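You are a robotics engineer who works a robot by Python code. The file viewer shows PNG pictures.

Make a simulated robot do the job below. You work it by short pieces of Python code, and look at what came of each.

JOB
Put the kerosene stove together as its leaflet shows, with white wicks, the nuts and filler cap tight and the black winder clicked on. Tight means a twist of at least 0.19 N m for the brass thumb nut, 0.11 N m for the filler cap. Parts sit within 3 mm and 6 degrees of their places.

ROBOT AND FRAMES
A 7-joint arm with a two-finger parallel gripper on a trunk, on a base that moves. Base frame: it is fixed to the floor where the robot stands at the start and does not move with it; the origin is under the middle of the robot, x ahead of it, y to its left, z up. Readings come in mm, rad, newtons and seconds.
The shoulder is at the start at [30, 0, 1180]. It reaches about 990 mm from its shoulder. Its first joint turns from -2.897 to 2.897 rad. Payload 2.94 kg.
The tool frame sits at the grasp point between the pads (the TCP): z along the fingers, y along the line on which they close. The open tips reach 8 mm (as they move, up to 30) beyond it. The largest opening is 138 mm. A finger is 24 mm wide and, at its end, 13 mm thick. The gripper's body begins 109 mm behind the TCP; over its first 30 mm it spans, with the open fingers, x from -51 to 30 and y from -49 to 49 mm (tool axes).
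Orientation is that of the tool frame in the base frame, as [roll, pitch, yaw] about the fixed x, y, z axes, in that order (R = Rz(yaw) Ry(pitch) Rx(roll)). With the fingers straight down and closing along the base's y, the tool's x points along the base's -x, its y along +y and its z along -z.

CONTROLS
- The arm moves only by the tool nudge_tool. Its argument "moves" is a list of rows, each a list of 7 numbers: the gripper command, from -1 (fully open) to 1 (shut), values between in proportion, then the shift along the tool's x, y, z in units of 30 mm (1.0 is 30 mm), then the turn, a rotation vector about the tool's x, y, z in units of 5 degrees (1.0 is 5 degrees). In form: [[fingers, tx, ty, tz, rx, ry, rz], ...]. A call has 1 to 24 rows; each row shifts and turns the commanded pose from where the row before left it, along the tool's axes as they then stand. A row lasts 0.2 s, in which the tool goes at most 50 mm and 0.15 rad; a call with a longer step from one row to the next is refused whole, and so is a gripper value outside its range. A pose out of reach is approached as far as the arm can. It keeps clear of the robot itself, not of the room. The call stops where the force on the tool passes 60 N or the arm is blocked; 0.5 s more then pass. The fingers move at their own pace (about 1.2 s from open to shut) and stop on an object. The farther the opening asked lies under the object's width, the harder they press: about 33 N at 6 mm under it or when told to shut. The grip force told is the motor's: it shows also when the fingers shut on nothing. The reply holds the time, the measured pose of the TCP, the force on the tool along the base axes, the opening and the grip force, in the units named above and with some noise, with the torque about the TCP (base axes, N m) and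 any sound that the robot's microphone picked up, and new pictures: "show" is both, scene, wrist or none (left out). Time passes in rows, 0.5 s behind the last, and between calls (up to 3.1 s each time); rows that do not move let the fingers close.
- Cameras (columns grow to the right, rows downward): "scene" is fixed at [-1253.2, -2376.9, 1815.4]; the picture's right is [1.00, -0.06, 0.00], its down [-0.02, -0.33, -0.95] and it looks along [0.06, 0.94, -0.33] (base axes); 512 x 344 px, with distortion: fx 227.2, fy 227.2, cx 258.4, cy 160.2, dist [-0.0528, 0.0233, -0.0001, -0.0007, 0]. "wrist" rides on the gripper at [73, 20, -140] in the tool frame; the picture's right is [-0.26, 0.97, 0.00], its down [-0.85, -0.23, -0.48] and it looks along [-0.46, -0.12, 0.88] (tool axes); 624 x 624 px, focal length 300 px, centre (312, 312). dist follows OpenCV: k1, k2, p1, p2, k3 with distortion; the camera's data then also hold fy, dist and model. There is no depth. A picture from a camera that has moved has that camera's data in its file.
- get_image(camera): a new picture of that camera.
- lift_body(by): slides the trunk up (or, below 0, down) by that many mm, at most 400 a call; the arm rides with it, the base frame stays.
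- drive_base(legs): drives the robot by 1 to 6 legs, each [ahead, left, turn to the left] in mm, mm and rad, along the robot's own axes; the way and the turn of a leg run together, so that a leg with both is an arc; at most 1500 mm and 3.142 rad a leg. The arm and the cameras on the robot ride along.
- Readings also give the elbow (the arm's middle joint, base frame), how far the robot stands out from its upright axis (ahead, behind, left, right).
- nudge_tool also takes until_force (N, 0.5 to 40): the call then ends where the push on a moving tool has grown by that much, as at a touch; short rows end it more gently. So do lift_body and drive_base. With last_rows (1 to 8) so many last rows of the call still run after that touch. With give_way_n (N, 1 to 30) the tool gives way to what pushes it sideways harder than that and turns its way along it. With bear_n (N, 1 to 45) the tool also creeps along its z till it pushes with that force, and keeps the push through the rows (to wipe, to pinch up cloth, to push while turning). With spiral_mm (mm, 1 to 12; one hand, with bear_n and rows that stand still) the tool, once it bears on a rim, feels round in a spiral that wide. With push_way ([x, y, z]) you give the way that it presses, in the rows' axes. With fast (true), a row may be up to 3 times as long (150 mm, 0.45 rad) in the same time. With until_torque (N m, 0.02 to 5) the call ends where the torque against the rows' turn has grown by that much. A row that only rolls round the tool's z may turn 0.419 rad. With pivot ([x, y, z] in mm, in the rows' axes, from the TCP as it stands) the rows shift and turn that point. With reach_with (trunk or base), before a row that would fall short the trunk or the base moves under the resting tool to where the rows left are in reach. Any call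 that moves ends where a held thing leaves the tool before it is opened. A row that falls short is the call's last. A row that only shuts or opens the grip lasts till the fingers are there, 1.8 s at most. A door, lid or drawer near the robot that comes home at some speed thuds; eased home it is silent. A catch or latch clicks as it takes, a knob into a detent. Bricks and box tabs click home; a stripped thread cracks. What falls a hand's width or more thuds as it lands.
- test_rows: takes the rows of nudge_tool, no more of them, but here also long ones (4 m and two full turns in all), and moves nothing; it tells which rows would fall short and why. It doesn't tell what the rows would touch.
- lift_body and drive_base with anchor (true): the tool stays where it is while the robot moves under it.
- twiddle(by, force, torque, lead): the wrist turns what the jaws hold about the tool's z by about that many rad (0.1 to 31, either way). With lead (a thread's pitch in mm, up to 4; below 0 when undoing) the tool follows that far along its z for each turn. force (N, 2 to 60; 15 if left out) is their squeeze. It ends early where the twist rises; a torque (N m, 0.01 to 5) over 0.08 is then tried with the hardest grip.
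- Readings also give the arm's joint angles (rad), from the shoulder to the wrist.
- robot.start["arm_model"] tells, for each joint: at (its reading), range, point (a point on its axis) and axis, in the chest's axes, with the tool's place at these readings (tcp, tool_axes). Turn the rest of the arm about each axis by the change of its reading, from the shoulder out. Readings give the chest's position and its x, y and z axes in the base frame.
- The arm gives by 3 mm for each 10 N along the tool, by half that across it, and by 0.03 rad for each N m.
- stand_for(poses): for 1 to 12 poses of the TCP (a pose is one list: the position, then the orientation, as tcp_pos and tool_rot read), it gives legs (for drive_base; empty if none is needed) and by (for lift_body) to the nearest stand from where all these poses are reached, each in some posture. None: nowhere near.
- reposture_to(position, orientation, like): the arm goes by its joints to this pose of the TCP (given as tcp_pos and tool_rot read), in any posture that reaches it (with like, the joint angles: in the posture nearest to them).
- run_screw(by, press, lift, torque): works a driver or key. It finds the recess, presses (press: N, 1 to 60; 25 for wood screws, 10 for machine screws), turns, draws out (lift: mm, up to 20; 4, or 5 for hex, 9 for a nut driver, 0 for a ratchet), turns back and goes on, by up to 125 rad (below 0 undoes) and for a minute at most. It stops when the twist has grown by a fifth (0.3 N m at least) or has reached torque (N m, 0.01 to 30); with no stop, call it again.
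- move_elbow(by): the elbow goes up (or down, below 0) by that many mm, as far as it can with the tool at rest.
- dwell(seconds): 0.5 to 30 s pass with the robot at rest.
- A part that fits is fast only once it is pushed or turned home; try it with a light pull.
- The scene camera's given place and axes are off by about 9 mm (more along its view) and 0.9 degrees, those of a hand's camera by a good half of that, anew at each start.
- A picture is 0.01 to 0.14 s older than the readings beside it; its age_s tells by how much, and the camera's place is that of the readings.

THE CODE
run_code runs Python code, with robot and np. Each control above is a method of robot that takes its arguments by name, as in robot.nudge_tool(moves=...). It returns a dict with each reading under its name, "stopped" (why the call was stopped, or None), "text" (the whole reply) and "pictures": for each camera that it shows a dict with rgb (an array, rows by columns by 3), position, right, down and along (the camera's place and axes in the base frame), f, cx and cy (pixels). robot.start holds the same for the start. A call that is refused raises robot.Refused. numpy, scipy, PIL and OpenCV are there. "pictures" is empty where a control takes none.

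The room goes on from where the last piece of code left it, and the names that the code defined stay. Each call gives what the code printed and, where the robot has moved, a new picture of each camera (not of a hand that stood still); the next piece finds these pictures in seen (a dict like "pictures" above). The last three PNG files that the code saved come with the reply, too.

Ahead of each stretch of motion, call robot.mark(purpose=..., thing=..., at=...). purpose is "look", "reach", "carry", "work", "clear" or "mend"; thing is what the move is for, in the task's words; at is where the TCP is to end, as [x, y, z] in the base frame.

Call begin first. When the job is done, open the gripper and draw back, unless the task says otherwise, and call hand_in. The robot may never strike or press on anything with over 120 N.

Request:
begin()

```text
The code runs in /workdir/runs/start0.
clock: 0.0
tcp_pos: [414.1, -124.5, 1170.9]
tool_rot: [-3.141, -0.001, -3.141]
ft_force: [1.0, 0.2, -0.1]
torque: [0.0, 0.01, -0.02]
grip_width: 138.0
grasp_force: 0.0
joint angles: [-0.445, 0.12, -0.82, 1.852, 0.094, 1.208, -0.405]
elbow: [103.3, 5.8, 1535.2]
trunk travel left (down, up): [-400.0, 54.0]
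robot x, y, heading: [-0.8, 0.4, 0.002]
stands out: [465.0, 283.0, 283.0, 283.0]
chest position: [-0.9, 0.0, 1179.1]
chest axes: [[1.0, 0.0, 0.0], [0.0, 1.0, 0.0], [0.0, 0.0, 1.0]]
at 0 s; pictures: scene, wrist
```

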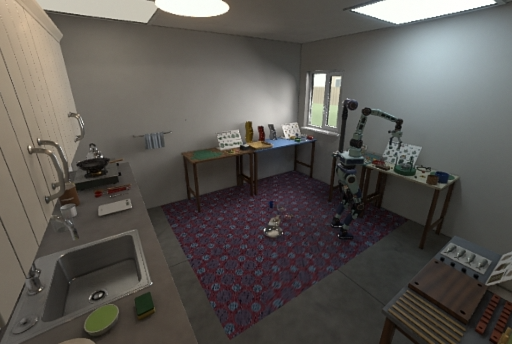

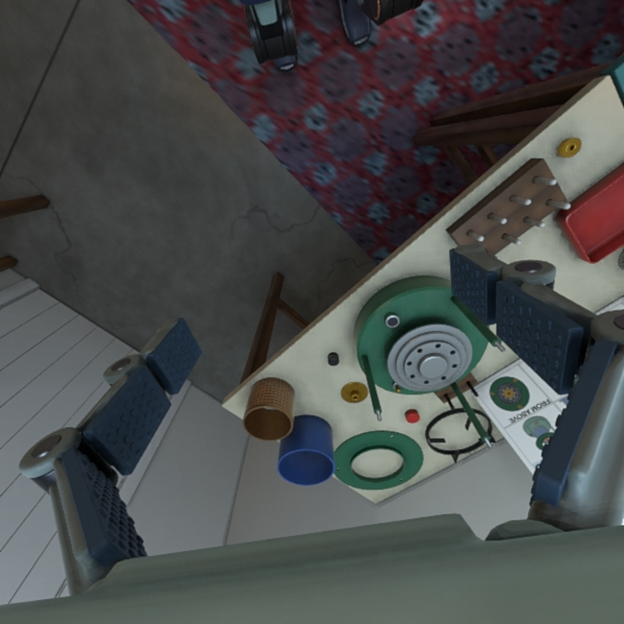

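```python
from PIL import Image
import cv2, json
print(robot.start.keys())
for k,v in robot.start.items():
    if k!='pictures': print(k, v)
for c,p in robot.start['pictures'].items():
    print(c,{k:v for k,v in p.items() if k!='rgb'})
def save(img,name,box=None,s=3):
    if box: img=img[box[1]:box[3],box[0]:box[2]]
    Image.fromarray(img).resize((int(img.shape[1]*s),int(img.shape[0]*s)),Image.LANCZOS).save(name)
save(robot.start['pictures']['scene']['rgb'],'a.png',(320,80,480,260),6)
save(robot.start['pictures']['wrist']['rgb'],'b.png',(210,60,624,520),2.6)
```

```text
dict_keys(['stopped', 'text', 'clock', 'tcp_pos', 'tool_rot', 'ft_force', 'torque', 'grip_width', 'grasp_force', 'joint angles', 'elbow', 'trunk travel left (down, up)', 'robot x, y, heading', 'stands out', 'chest position', 'chest axes', 'pictures', 'arm_model'])
stopped None
text clock: 0.0
tcp_pos: [414.1, -124.5, 1170.9]
tool_rot: [-3.141, -0.001, -3.141]
ft_force: [1.0, 0.2, -0.1]
torque: [0.0, 0.01, -0.02]
grip_width: 138.0
grasp_force: 0.0
joint angles: [-0.445, 0.12, -0.82, 1.852, 0.094, 1.208, -0.405]
elbow: [103.3, 5.8, 1535.2]
trunk travel left (down, up): [-400.0, 54.0]
robot x, y, heading: [-0.8, 0.4, 0.002]
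stands out: [465.0, 283.0, 283.0, 283.0]
chest position: [-0.9, 0.0, 1179.1]
chest axes: [[1.0, 0.0, 0.0], [0.0, 1.0, 0.0], [0.0, 0.0, 1.0]]
clock 0.0
tcp_pos [414.1, -124.5, 1170.9]
tool_rot [-3.141, -0.001, -3.141]
ft_force [1.0, 0.2, -0.1]
torque [0.0, 0.01, -0.02]
grip_width 138.0
grasp_force 0.0
joint angles [-0.445, 0.12, -0.82, 1.852, 0.094, 1.208, -0.405]
elbow [103.3, 5.8, 1535.2]
trunk travel left (down, up) [-400.0, 54.0]
robot x, y, heading [-0.8, 0.4, 0.002]
stands out [465.0, 283.0, 283.0, 283.0]
chest position [-0.9, 0.0, 1179.1]
chest axes [[1.0, 0.0, 0.0], [0.0, 1.0, 0.0], [0.0, 0.0, 1.0]]
arm_model {'at': [-0.44506, 0.12043, -0.81996, 1.85214, 0.0939, 1.20777, -0.40492], 'range': [[-2.86234, 2.86234], [-1.46608, 2.05949], [-2.56563, 2.56563], [0.03491, 2.56563], [-2.86234, 2.86234], [-2.00713, 2.00713], [-3.00197, 3.00197]], 'point': [[30.0, 0.0, -140.0], [30.0, 0.0, 0.0], [41.7, 5.6, 107.2], [100.7, 6.0, 354.6], [209.3, -37.0, 346.7], [413.9, -124.7, 262.4], [414.0, -124.7, 192.4]], 'axis': [[0.0, 0.0, -1.0], [-0.4305, 0.9026, 0.0], [0.1084, 0.0517, 0.9928], [0.3614, 0.9282, -0.0878], [0.8596, -0.3682, -0.3544], [0.3937, 0.9192, -0.0001], [0.0006, -0.0004, -1.0]], 'slides': [False, False, False, False, False, False, False], 'tcp': [414.1, -124.8, -9.6], 'tool_axes': [[-1.0, -0.0002, -0.0006], [-0.0002, 1.0, -0.0004], [0.0006, -0.0004, -1.0]]}
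scene {'position': array([-1253.2, -2376.9,  1815.4]), 'right': array([ 0.9982, -0.0605,  0.    ]), 'down': array([-0.0197, -0.3258, -0.9452]), 'along': array([ 0.0572,  0.9435, -0.3264]), 'f': 227.2, 'cx': 258.4, 'cy': 160.2, 'fy': 227.2, 'dist': array([-0.0528,  0.0233, -0.0001, -0.0007,  0.    ]), 'model': 'radial', 'age_s': 0.104}
wrist {'position': array([ 341.2, -104.7, 1310.1]), 'right': array([ 2.617e-01,  9.651e-01, -9.000e-04]), 'down': array([ 0.8483, -0.2296,  0.4771]), 'along': array([ 0.4603, -0.1256, -0.8789]), 'f': 299.6, 'cx': 312.0, 'cy': 312.0, 'age_s': 0.1}
at 0 s; pictures: a.png, b.png
```

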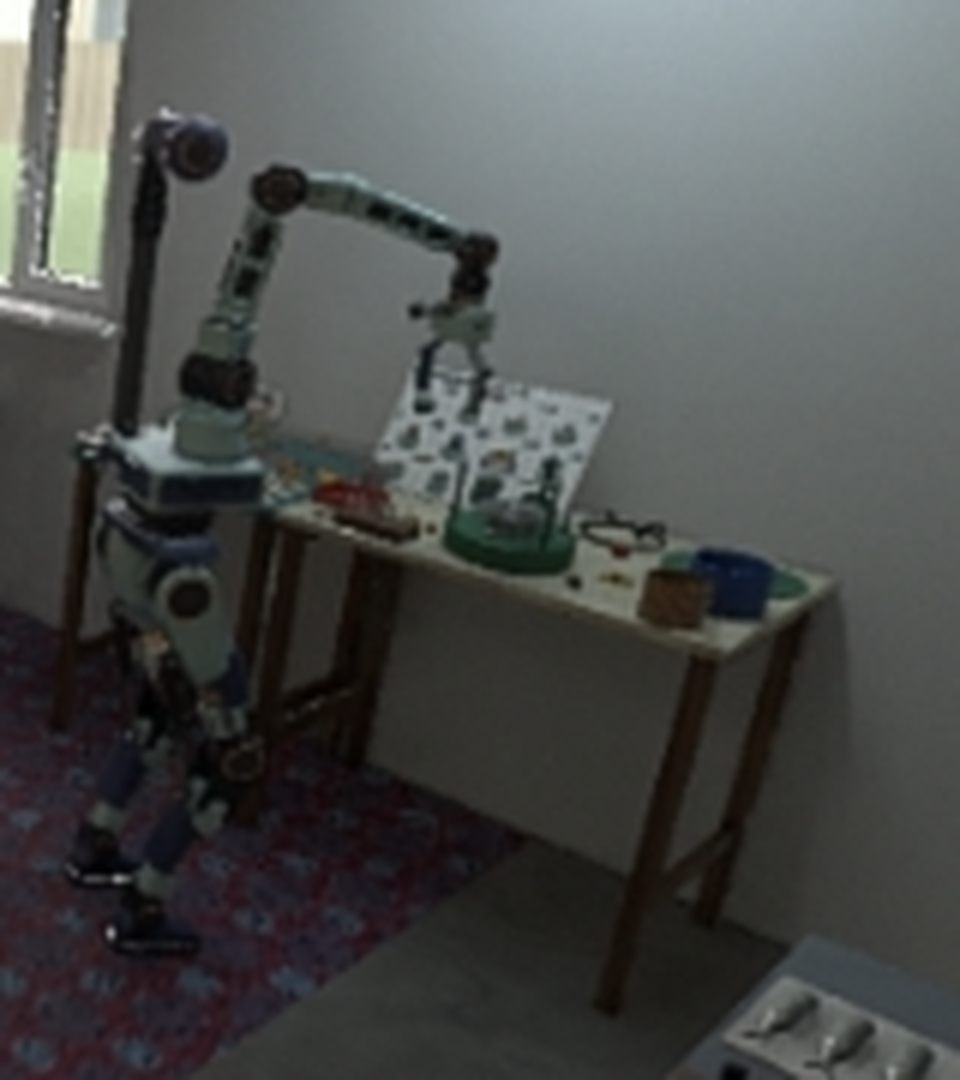

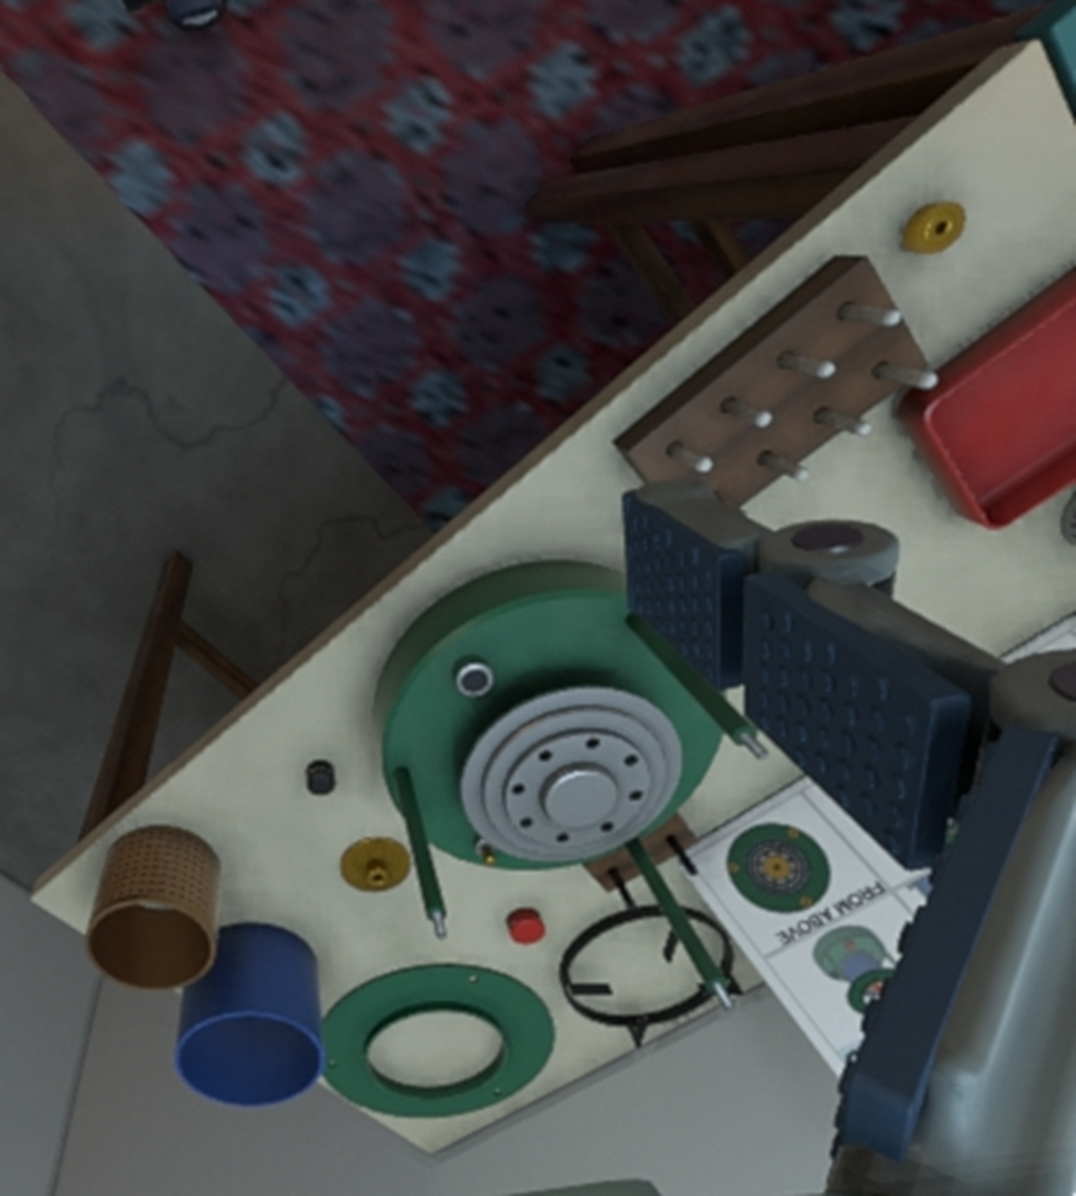

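```python
from scipy.spatial.transform import Rotation as Rot
np.set_printoptions(precision=2,suppress=True,linewidth=150)
def ray(p,u,v):
    if 'dist' in p:
        K=np.array([[p['f'],0,p['cx']],[0,p['fy'],p['cy']],[0,0,1.]])
        x,y=cv2.undistortPoints(np.array([[[u,v]]],float),K,np.array(p['dist']))[0,0]
    else: x,y=(u-p['cx'])/p['f'],(v-p['cy'])/p['f']
    d=np.array(p['along'])+x*np.array(p['right'])+y*np.array(p['down'])
    return np.array(p['position'],float),d/np.linalg.norm(d)
def onz(p,u,v,z):
    o,d=ray(p,u,v); return o+d*(z-o[2])/d[2]
def tri(*obs):
    A=np.zeros((3,3));b=np.zeros(3);rs=[]
    for p,u,v in obs:
        o,d=ray(p,u,v);M=np.eye(3)-np.outer(d,d);A+=M;b+=M@o;rs.append((o,M))
    X=np.linalg.solve(A,b)
    return X,np.array([np.linalg.norm(M@(X-o)) for o,M in rs])
def proj(p,X):
    d=np.array(X,float)-p['position'];z=d@p['along']
    return np.stack([p['cx']+p['f']*(d@p['right'])/z,p['cy']+p['f']*(d@p['down'])/z],-1)
S0=robot.start['pictures']['scene'];W0=robot.start['pictures']['wrist']
w=lambda x,y:(W0,210+x/2.6,60+y/2.6)
s=lambda x,y:(S0,320+x/6,80+y/6)
print(tri(w(35,895),s(722,652)))
print(tri(w(435,1155),s(838,578)))
print(tri(w(1035,42),s(265,510)))
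print(tri(w(320,778),s(574,581)))
print(tri(w(526,926),s(620,550)))
for n,(x,y) in dict(c1=(35,895),c2=(435,1155),c3=(1035,42),winder=(320,778),cap=(526,926),brass=(375,864),nut=(935,228),tank=(550,720),wick=(780,390),ring=(437,1040),tray=(1020,400)).items():
    print(n,onz(*w(x,y),800))
```

```text
(array([ 768.18, -427.46,  799.95]), array([17.33, 17.33]))
(array([1239.5 , -156.37,  810.14]), array([13.42, 13.42]))
(array([350.76, 353.91, 760.83]), array([18.77, 18.77]))
(array([ 697.75, -155.08,  815.69]), array([17.21, 17.21]))
(array([893.89, -21.66, 822.33]), array([15.9, 15.9]))
c1 [ 790.2  -440.34  800.  ]
c2 [1286.34 -160.38  800.  ]
c3 [361.98 305.25 800.  ]
winder [ 729.89 -164.29  800.  ]
cap [943.89 -20.53 800.  ]
brass [ 833.26 -139.41  800.  ]
nut [439.57 266.33 800.  ]
tank [721.89  21.77 800.  ]
wick [509.83 184.34 800.  ]
ring [1084.11 -125.45  800.  ]
tray [555.84 330.91 800.  ]
at 0 s; pictures: none, as the robot has not moved
```

```python
print('foot wrist',onz(W0,277,274,0),onz(*w(535,205),0),'foot scene',onz(*s(607,1010),0), onz(*s(240,822),0))
F=onz(*s(607,1008),0)
o,d=ray(*s(705,655)); t=((F-o)[:2]@d[:2])/(d[:2]@d[:2]); print(o+t*d)
F=onz(W0,277,274,0)
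for z in (750,800,850):
    a,b,c=onz(*w(35,895),z),onz(*w(435,1155),z),onz(*w(1035,42),z)
    e=(c-a)/np.linalg.norm(c-a); n=np.array([e[1],-e[0],0])
    print(z,'len',np.linalg.norm(c-a),np.linalg.norm(b-a),'ang',np.degrees(np.arctan2(n[1],n[0])),'edge u',a@n,'v',a@e,c@e,'foot u,v',F@n,F@e, onz(*w(535,205),0)@n,onz(*w(535,205),0)@e)
```

```text
foot wrist [ 790.49 -396.51    0.  ] [410.02 282.53   0.  ] foot scene [ 772.34 -391.37    0.  ] [366.09 297.05   0.  ]
[ 770.35 -379.79  759.88]
750 len 944.0903180834146 625.5148175521521 ang 29.87032172147026 edge u 487.6972437931137 v -825.8403321578786 118.24998592553605 foot u,v 488.0015153001799 -737.5366993544801 496.2567737821148 40.78940189230634
800 len 859.8115894560788 569.6752516217689 ang 29.87032172147026 edge u 465.91821709857055 v -775.3923373187978 84.4192521372811 foot u,v 488.00151530017996 -737.5366993544801 496.2567737821148 40.789401892306365
850 len 775.5328608287432 513.8356856913857 ang 29.870321721470265 edge u 444.13919040402754 v -724.9443424797171 50.58851834902607 foot u,v 488.0015153001798 -737.5366993544801 496.2567737821148 40.7894018923063
at 0 s; pictures: none, as the robot has not moved
```

```python
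TH=np.radians(29.9)
RT=Rot.from_euler('z',TH).as_matrix()   # table frame (u,v,z) -> base frame
def B(p): return RT@np.array(p,float)
def T(p): return np.array(p,float)@RT
last=robot.start
def leg_to(xy,head,cur):
    x,y,h=cur; th=head-h
    d=Rot.from_euler('z',-h).as_matrix()[:2,:2]@(np.array(xy[:2])-[x,y])
    if abs(th)<1e-4: return [float(d[0]),float(d[1]),0.]
    V=np.array([[np.sin(th),-(1-np.cos(th))],[1-np.cos(th),np.sin(th)]])/th
    a=np.linalg.solve(V,d); return [float(a[0]),float(a[1]),float(th)]
leg=leg_to(B([140,-370,0]),TH,last['robot x, y, heading']);print(leg)
tc=B([140+414,-370-124,1171])
robot.mark(purpose='reach',thing='kerosene stove and its leaflet',at=[float(x) for x in tc])
last=robot.drive_base(legs=[leg]);print(last['text'])
```

```text
[233.6824378228264, -325.8400968203702, 0.5198534463463045]
clock: 3.3
tcp_pos: [727.1, -158.7, 1170.8]
tool_rot: [-3.14, 0.0, -2.624]
ft_force: [0.5, -0.8, -0.1]
torque: [0.0, 0.0, 0.02]
grip_width: 138.0
grasp_force: 0.1
joint angles: [-0.445, 0.12, -0.82, 1.852, 0.094, 1.21, -0.405]
elbow: [391.5, -199.8, 1535.0]
trunk travel left (down, up): [-400.0, 54.0]
robot x, y, heading: [305.5, -250.7, 0.517]
stands out: [465.0, 283.0, 283.0, 283.0]
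chest position: [305.8, -254.5, 1179.3]
chest axes: [[0.8697, 0.4937, 0.0], [-0.4937, 0.8697, 0.0006], [0.0003, -0.0005, 1.0]]
at 3 s; pictures: scene, wrist
```

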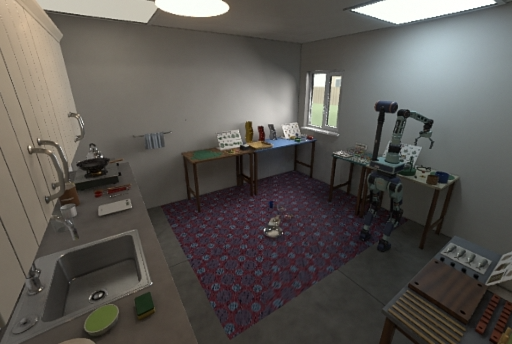

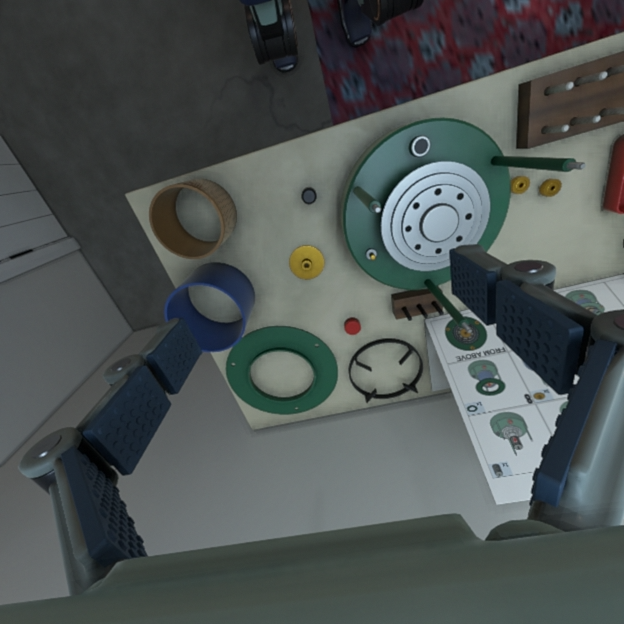

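```python
W1=seen['wrist']; print({k:v for k,v in W1.items() if k!='rgb'})
save(W1['rgb'],'a.png',(120,100,380,440),4)
save(W1['rgb'],'b.png',(330,40,624,340),4)
save(np.ascontiguousarray(W1['rgb'][280:520,400:624][::-1,::-1]),'c.png',None,5)
for n,a,b in [('c1',(35,895),(125,194)),('c2',(435,1155),(252,429)),('winder',(320,772),(309,195)),('cap',(526,924),(352,326)),('filler',(474,679),(421,146)),('ctr',(580,800),(440,224)),('post1',(441,932),(378,210)),('post2',(760,752),(582,166)),('brass',(377,877),(307,265))]:
    X,e=tri(w(*a),(W1,*b));print(n,T(X),e)
```

```text
{'position': array([ 655.1, -177.8, 1310.9]), 'right': array([-0.25,  0.97,  0.  ]), 'down': array([0.85, 0.22, 0.48]), 'along': array([ 0.46,  0.12, -0.88]), 'f': 299.6, 'cx': 312.0, 'cy': 312.0, 'age_s': 0.1}
c1 [ 462.19 -778.3   802.93] [5.05 5.05]
c2 [1019.18 -776.46  806.54] [5.82 5.82]
winder [ 539.75 -499.83  808.44] [2.37 2.37]
cap [ 794.29 -484.37  808.28] [2.41 2.41]
filler [ 513.04 -345.64  880.33] [1.9 1.9]
ctr [ 603.9  -344.4   922.43] [1.55 1.55]
post1 [ 546.7  -431.5  1008.78] [1.44 1.44]
post2 [ 556.96 -249.26 1011.66] [0.65 0.65]
brass [ 644.72 -533.33  823.36] [1.98 1.98]
at 3 s; pictures: a.png, b.png, c.png
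```

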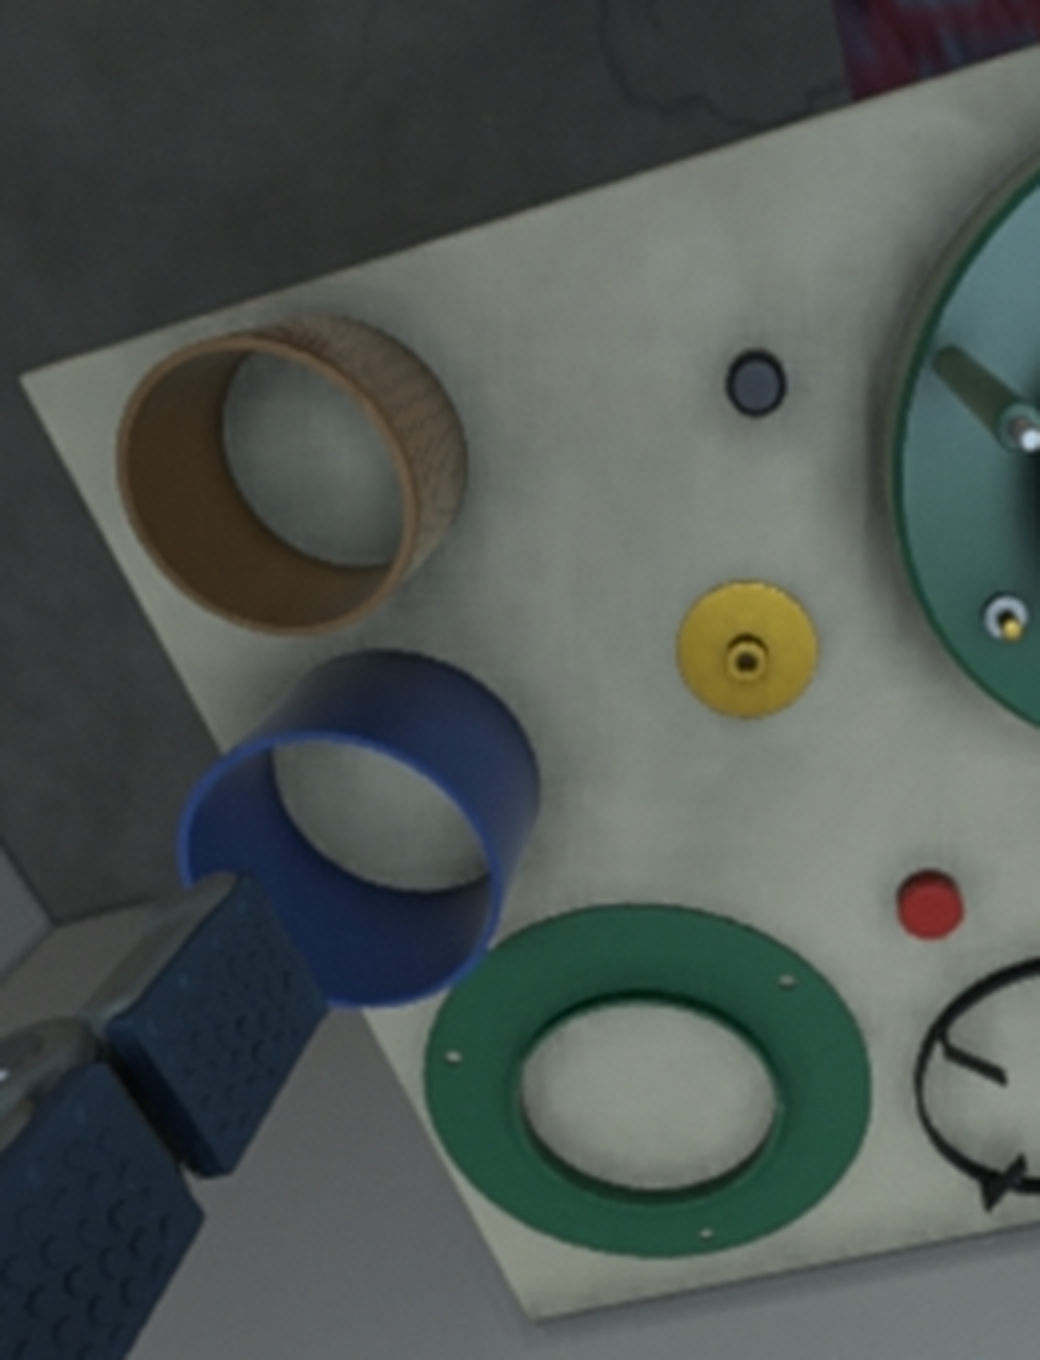

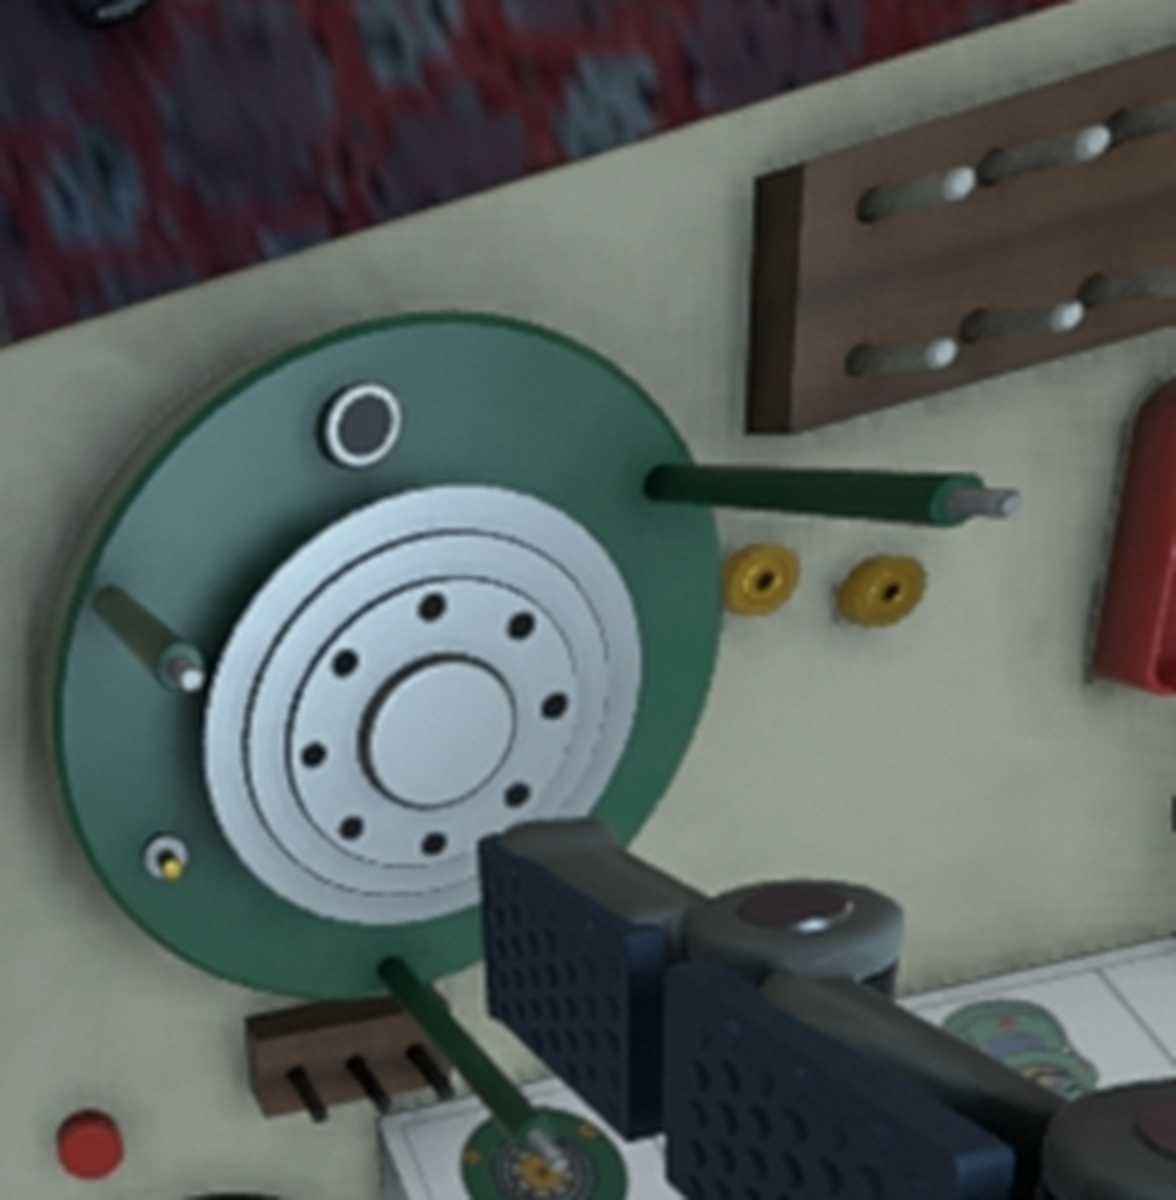

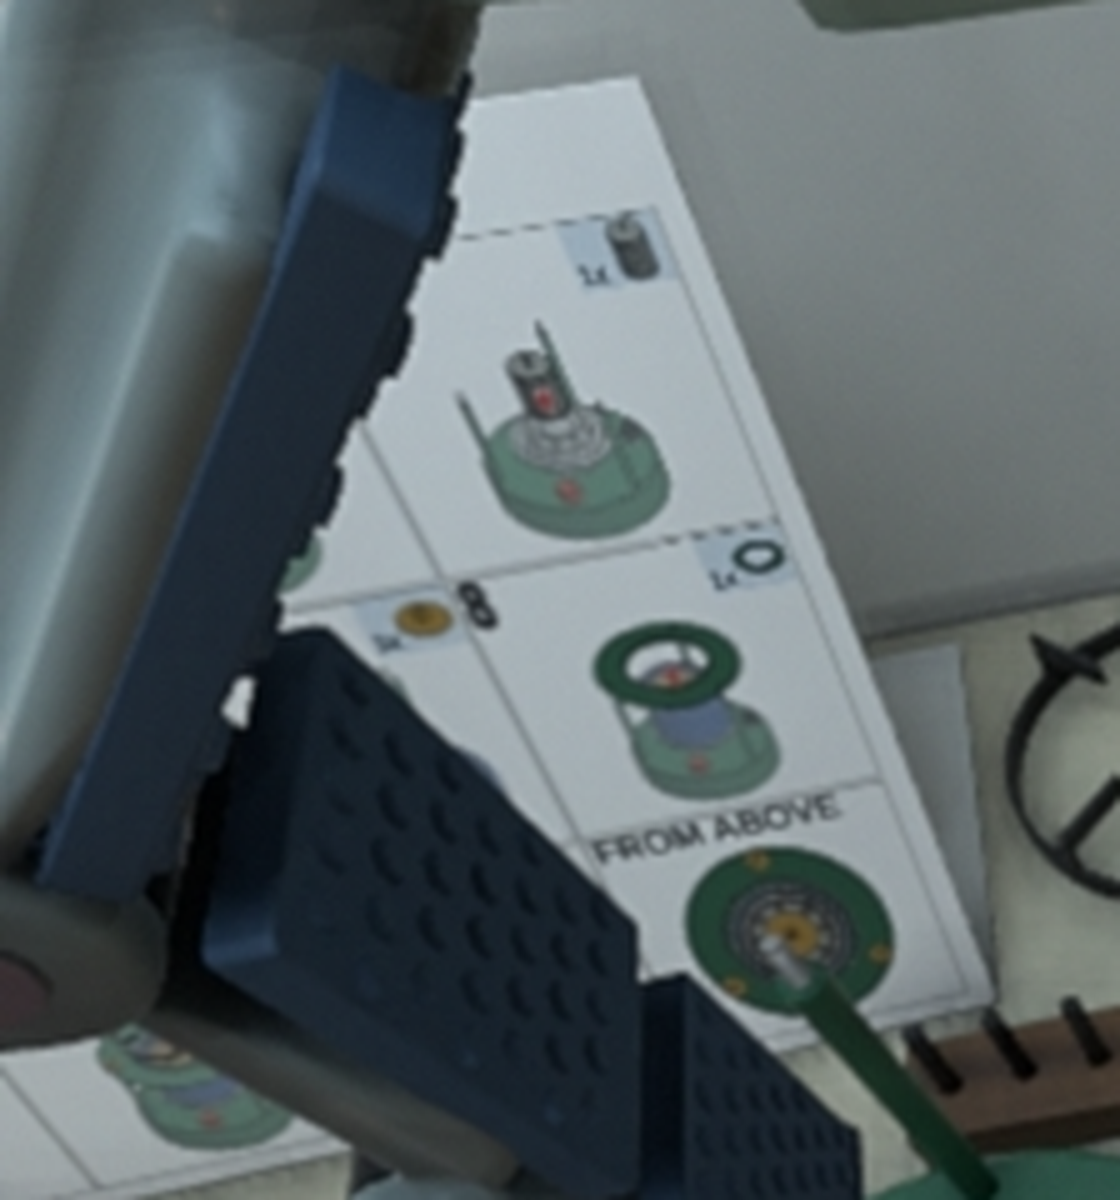

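```python
print('leaflet BR',T(onz(W1,425,319,800)), T(onz(*w(690,845),800)))
print('tri BR',[T(x) if i==0 else x for i,x in enumerate(tri(w(686,848),(W1,425,319)))])
X,e=tri((W1,496.5,504.5),s(611,402));print('TR',T(X),e)
print('bottom edge left', T(onz(W1,624,276,800)))
for z in (1000,1050,1100): print(z,T(onz(W1,496.5,504.5,z)), T(onz(*s(611,402),z)),T(onz(*s(415,365),z)))
print(T(onz(*s(556,540),800)),T(onz(*s(355,490),800)))
CAMP=np.array([73,20,-140.])
def pose(r): return np.array(r['tcp_pos'],float),Rot.from_euler('xyz',r['tool_rot']).as_matrix()
p,R=pose(last)
print('cam in tool',R.T@(W1['position']-p),[R.T@W1[k] for k in ('right','down','along')])
p0,R0=pose(robot.start)
np.set_printoptions(precision=4)
print('cam in tool',R0.T@(W0['position']-p0),[R0.T@W0[k] for k in ('right','down','along')])
np.set_printoptions(precision=2)
```

```text
leaflet BR [ 820.1  -344.64  800.  ] [ 827.66 -330.87  800.  ]
tri BR [array([ 828.88, -338.91,  794.05]), array([5.3, 5.3])]
TR [ 971.26 -325.57 1058.84] [22.65 22.65]
bottom edge left [826.06  13.3  800.  ]
1000 [1112.26 -309.85 1000.  ] [1185.72 -227.6  1000.  ] [1144.82  201.58 1000.  ]
1050 [1010.46 -337.32 1050.  ] [ 973.74 -301.69 1050.  ] [ 935.35  101.17 1050.  ]
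1100 [ 908.66 -364.8  1100.  ] [ 761.76 -375.77 1100.  ] [ 725.87    0.77 1100.  ]
[ 739.86 -344.32  800.  ] [687.5   62.88 800.  ]
cam in tool [  72.02   18.8  -140.13] [array([-0.26,  0.96, -0.  ]), array([-0.85, -0.23, -0.48]), array([-0.46, -0.12,  0.88])]
cam in tool [  73.0274   19.7607 -139.1388] [array([-0.2623,  0.9649,  0.0001]), array([-0.8477, -0.2304, -0.4778]), array([-0.4611, -0.1254,  0.8785])]
at 3 s; pictures: none, as the robot has not moved
```

```python
from scipy.spatial.transform import Slerp
RC=np.array([[-0.2623,0.9649,0.0001],[-0.8477,-0.2304,-0.4778],[-0.4611,-0.1254,0.8785]]).T  # cam axes in tool
U_,_,V_=np.linalg.svd(RC);RC=U_@V_
RDOWN=np.diag([-1.,1,-1])
def Rd(yaw=0,pitch=0,roll=0):
    # tool orientation in the TABLE frame: fingers down, yaw about vertical (deg), pitch>0 points the fingers forward
    return Rot.from_euler('z',yaw,degrees=True).as_matrix()@Rot.from_euler('y',-pitch,degrees=True).as_matrix()@Rot.from_euler('x',roll,degrees=True).as_matrix()@RDOWN
def tpose(r=None):
    p,R=pose(r or last); return T(p),RT.T@R
def camat(p,R):
    C=R@RC; return dict(position=p+R@CAMP,right=C[:,0],down=C[:,1],along=C[:,2],f=299.6,cx=312.,cy=312.)
def tcam(P):
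    Q=dict(P)
    for k in ('position','right','down','along'): Q[k]=T(P[k])
    return Q
def g_of(wd): return float(np.clip(1-2*wd/138.,-1,1))
def mkrows(ps,Rs,gs,p0,R0):
    rows=[];p,R=p0,R0
    for q,Q,g in zip(ps,Rs,gs):
        rows.append([float(g)]+[float(x) for x in R.T@(q-p)/30]+[float(x) for x in Rot.from_matrix(R.T@Q).as_rotvec(degrees=True)/5]);p,R=q,Q
    return rows
def path(wps,p0,R0,g0,step=42,astep=0.125,blend=25,nmin=2):
    # wps: (p,R,g); rounded corners, eased ends
    P=[p0]+[np.array(w_[0],float) for w_ in wps];Rs=[R0]+[w_[1] for w_ in wps];G=[g0]+[w_[2] for w_ in wps]
    c=[0]
    for i in range(1,len(P)):
        c.append(c[-1]+max(np.linalg.norm(P[i]-P[i-1])/step,Rot.from_matrix(Rs[i-1].T@Rs[i]).magnitude()/astep,0.05))
    c=np.array(c);L=c[-1];n=max(nmin,int(np.ceil(L+1.2)))
    sp=np.ones(n)
    if n>=3: sp[0]=0.55;sp[-1]=0.35
    if n>=6: sp[-2]=0.8
    s_=np.cumsum(sp)/sp.sum()*L;s_[-1]=L
    P=np.array(P);sl=Slerp(c,Rot.from_matrix(Rs))
    f=lambda x:np.array([np.interp(x,c,P[:,k]) for k in range(3)])
    ps=[]
    for x in s_:
        h=min(blend/step,x,L-x); ps.append(np.mean([f(x+k*h) for k in np.linspace(-1,1,9)],0))
    return ps,list(sl(np.clip(s_,0,L)).as_matrix()),list(np.interp(s_,c,G))
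GRIP=-1.
pics=[]
def rep(r):
    p,R=tpose(r); y=np.degrees(np.arctan2(-R[0,1],R[1,1]))
    print('t %.1f p'%r['clock'],p,'yaw %.1f'%y,'z',np.round(R[:,2]*1000).astype(int),'F',T(r['ft_force']),'M',T(r['torque']),'w',r['grip_width'],r['grasp_force'],'q',np.array(r['joint angles']),'stop:',r['stopped'])
    std=('clock','tcp_pos','tool_rot','ft_force','torque:','grip_width','grasp_force','joint angles','elbow','trunk travel','robot x','stands out','chest')
    for l in r['text'].split('\n'):
        if not l.startswith(std): print('   >>',l)
def mark(purpose,thing,p): robot.mark(purpose=purpose,thing=thing,at=[float(x) for x in B(p)])
def send(rows,**kw):
    global last,GRIP
    last=robot.nudge_tool(moves=rows,**kw);GRIP=rows[-1][0];rep(last);return last
def plan(wps,**kw):
    p0,R0=tpose();return mkrows(*path(wps,p0,R0,GRIP,**kw),p0,R0)
def go(wps,step=42,astep=0.125,blend=25,nmin=2,hold=0,**kw):
    rows=plan(wps,step=step,astep=astep,blend=blend,nmin=nmin)
    rows+=[[rows[-1][0],0,0,0,0,0,0]]*hold
    assert len(rows)<=24,len(rows)
    return send(rows,**kw)
def test(wps,**kw): 
    r=robot.test_rows(moves=plan(wps,**kw)[:24]);print(r['text'] if isinstance(r,dict) else r)
def snap():
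    r=robot.get_image(camera='wrist');P=tcam(r['pictures']['wrist']);pics.append(P);return P
img=W1['rgb'].copy()
pL=np.array([815,-115,1125.]);RL=Rd(4,27,0)
C=camat(pL,RL);print(C['position'])
cs=np.array([[825,-340,800],[825,110,800],[980,110,1065],[980,-340,1065.]])
cv2.polylines(img,[proj(C,cs).astype(np.int32)],True,(255,255,0),1);print(proj(C,cs))
save(img,'a.png',None,1)
test([(pL,RL,-1)])
```

```text
[ 685.32 -104.02 1216.6 ]
[[103.05 137.45]
 [474.19  44.87]
 [542.19 311.01]
 [137.51 386.52]]
every row is in reach
at 3 s; pictures: scene, wrist, a.png
```

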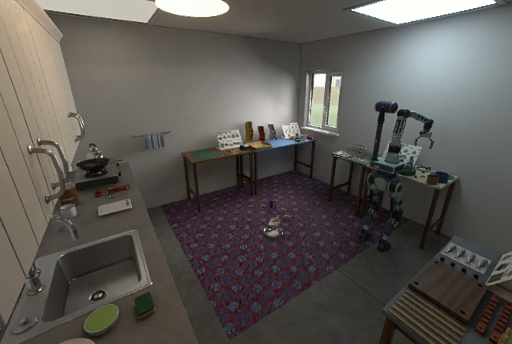

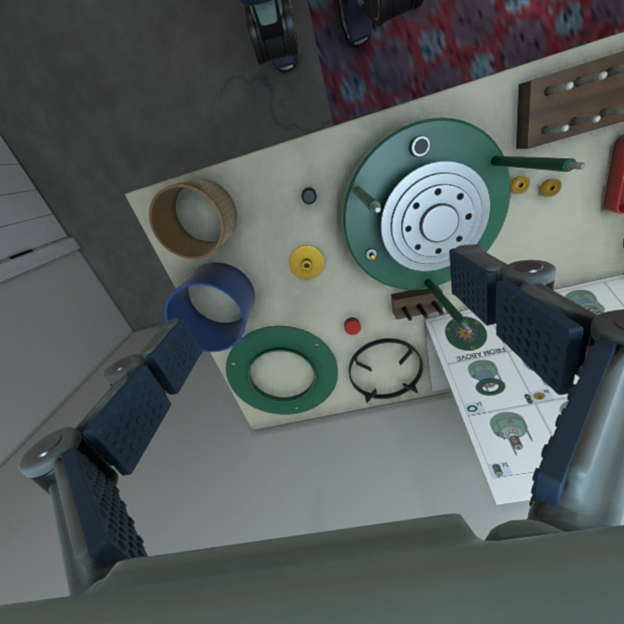

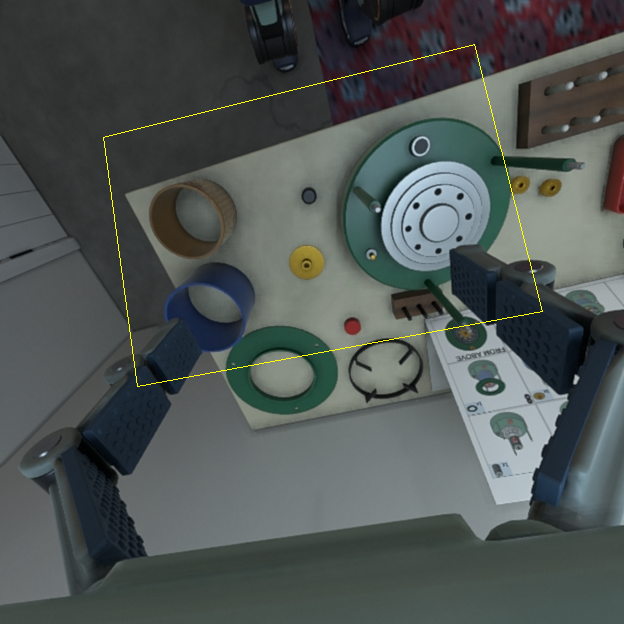

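```python
pics=[tcam(W0),tcam(W1)]
RL=Rd(4,32,0); pL=np.array([690,-104,1205.])-RL@CAMP
print(pL,proj(camat(pL,RL),cs))
mark('look','leaflet',pL)
go([(pL,RL,-1)])
```

```text
[ 827.16 -114.46 1124.96] [[ 73.7  102.03]
 [482.68  -5.35]
 [541.49 290.03]
 [128.72 371.18]]
t 6.4 p [ 828.47 -113.14 1124.9 ] yaw 4.0 z [ 525   39 -850] F [-0.45  0.03 -0.3 ] M [ 0.   -0.04  0.  ] w 138.0 0.0 q [-0.81  0.68 -0.58  1.34  0.26  0.68  0.21] stop: None
   >> joints allow a turn about the tool's z of: [3.316, -3.84]
at 6 s; pictures: scene, wrist
```

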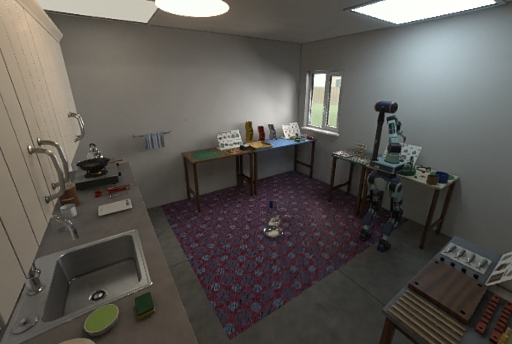

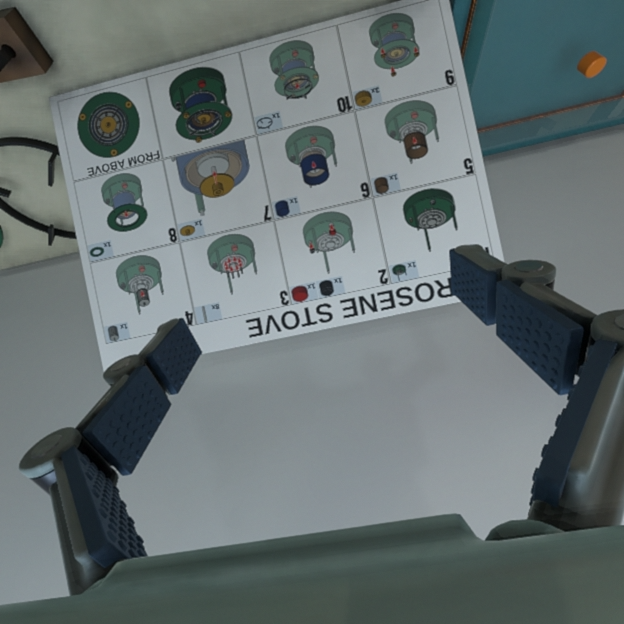

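```python
def avg(n=6):
    Ps=[tcam(robot.get_image(camera='wrist')['pictures']['wrist']) for _ in range(n)]
    P=dict(Ps[0]);P['rgb']=np.mean([q['rgb'].astype(float) for q in Ps],0).round().astype(np.uint8)
    for k in ('position','right','down','along'): P[k]=np.mean([q[k] for q in Ps],0)
    P['sd']=np.std([q['position'] for q in Ps],0)
    pics.append(P);return P
PL=avg(8);print(PL['sd'])
src=np.float32([[503,272],[106,371],[51,97],[448,-9]]);dst=np.float32([[0,0],[2400,0],[2400,1650],[0,1650]])
H=cv2.getPerspectiveTransform(src,dst)
L=cv2.warpPerspective(PL['rgb'],H,(2400,1650),flags=cv2.INTER_LANCZOS4)
Lf=L.astype(float);Lf=np.clip((Lf+0.9*(Lf-cv2.GaussianBlur(Lf,(0,0),6)))*1.3,0,255).astype(np.uint8)
Image.fromarray(Lf[180:1160,:1250]).save('a.png');Image.fromarray(Lf[180:1160,1150:]).save('b.png');Image.fromarray(Lf[1080:,:]).save('c.png')
```

```text
[0. 0. 0.]
at 6 s; pictures: a.png, b.png
```

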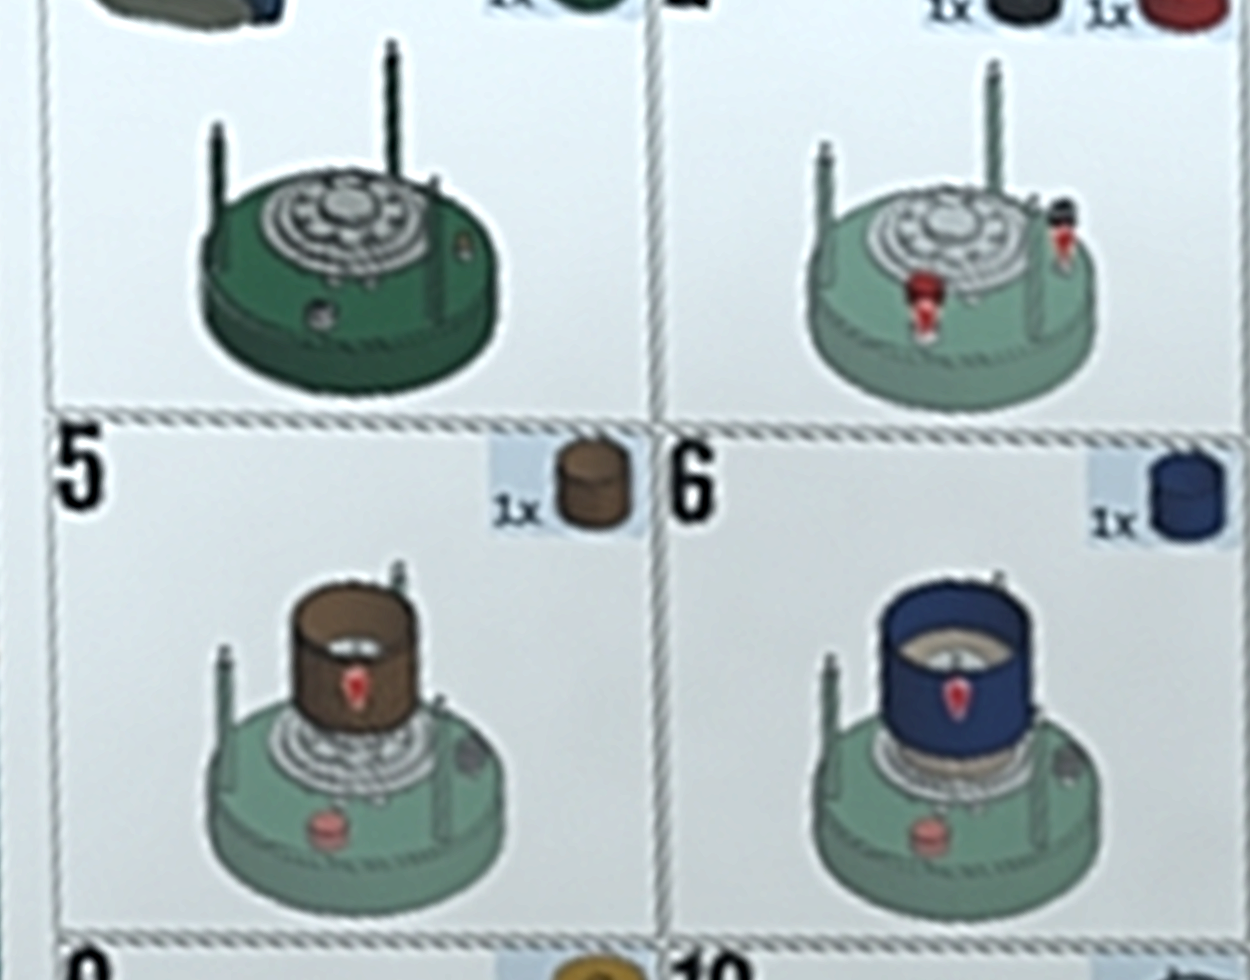

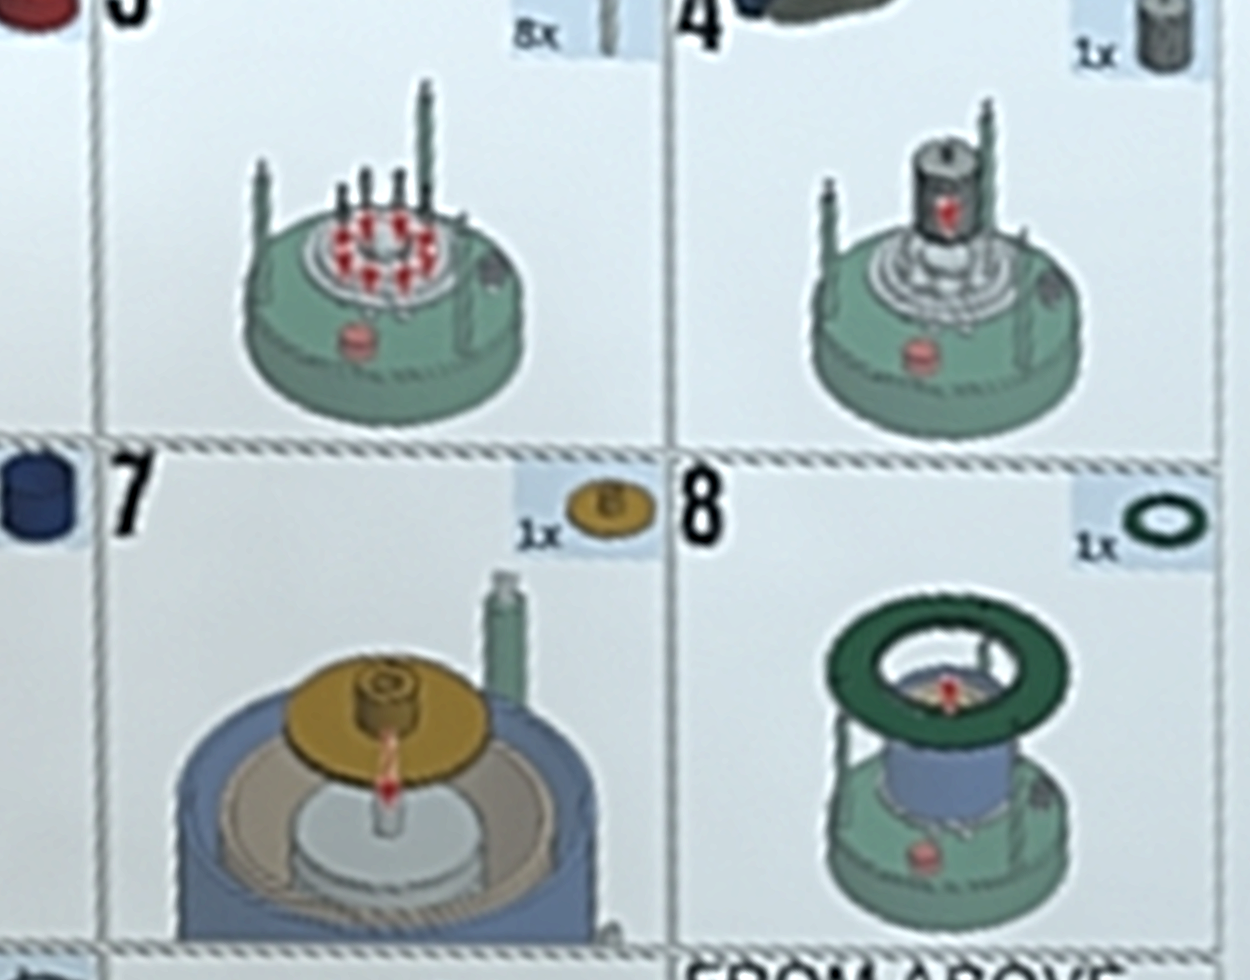

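```python
Image.fromarray(Lf[1080:,:1250]).save('a.png');Image.fromarray(Lf[1080:,1150:]).save('b.png');Image.fromarray(Lf[:420,:]).resize((1600,280)).save('c.png')
```

```text
at 6 s; pictures: a.png, b.png, c.png
```

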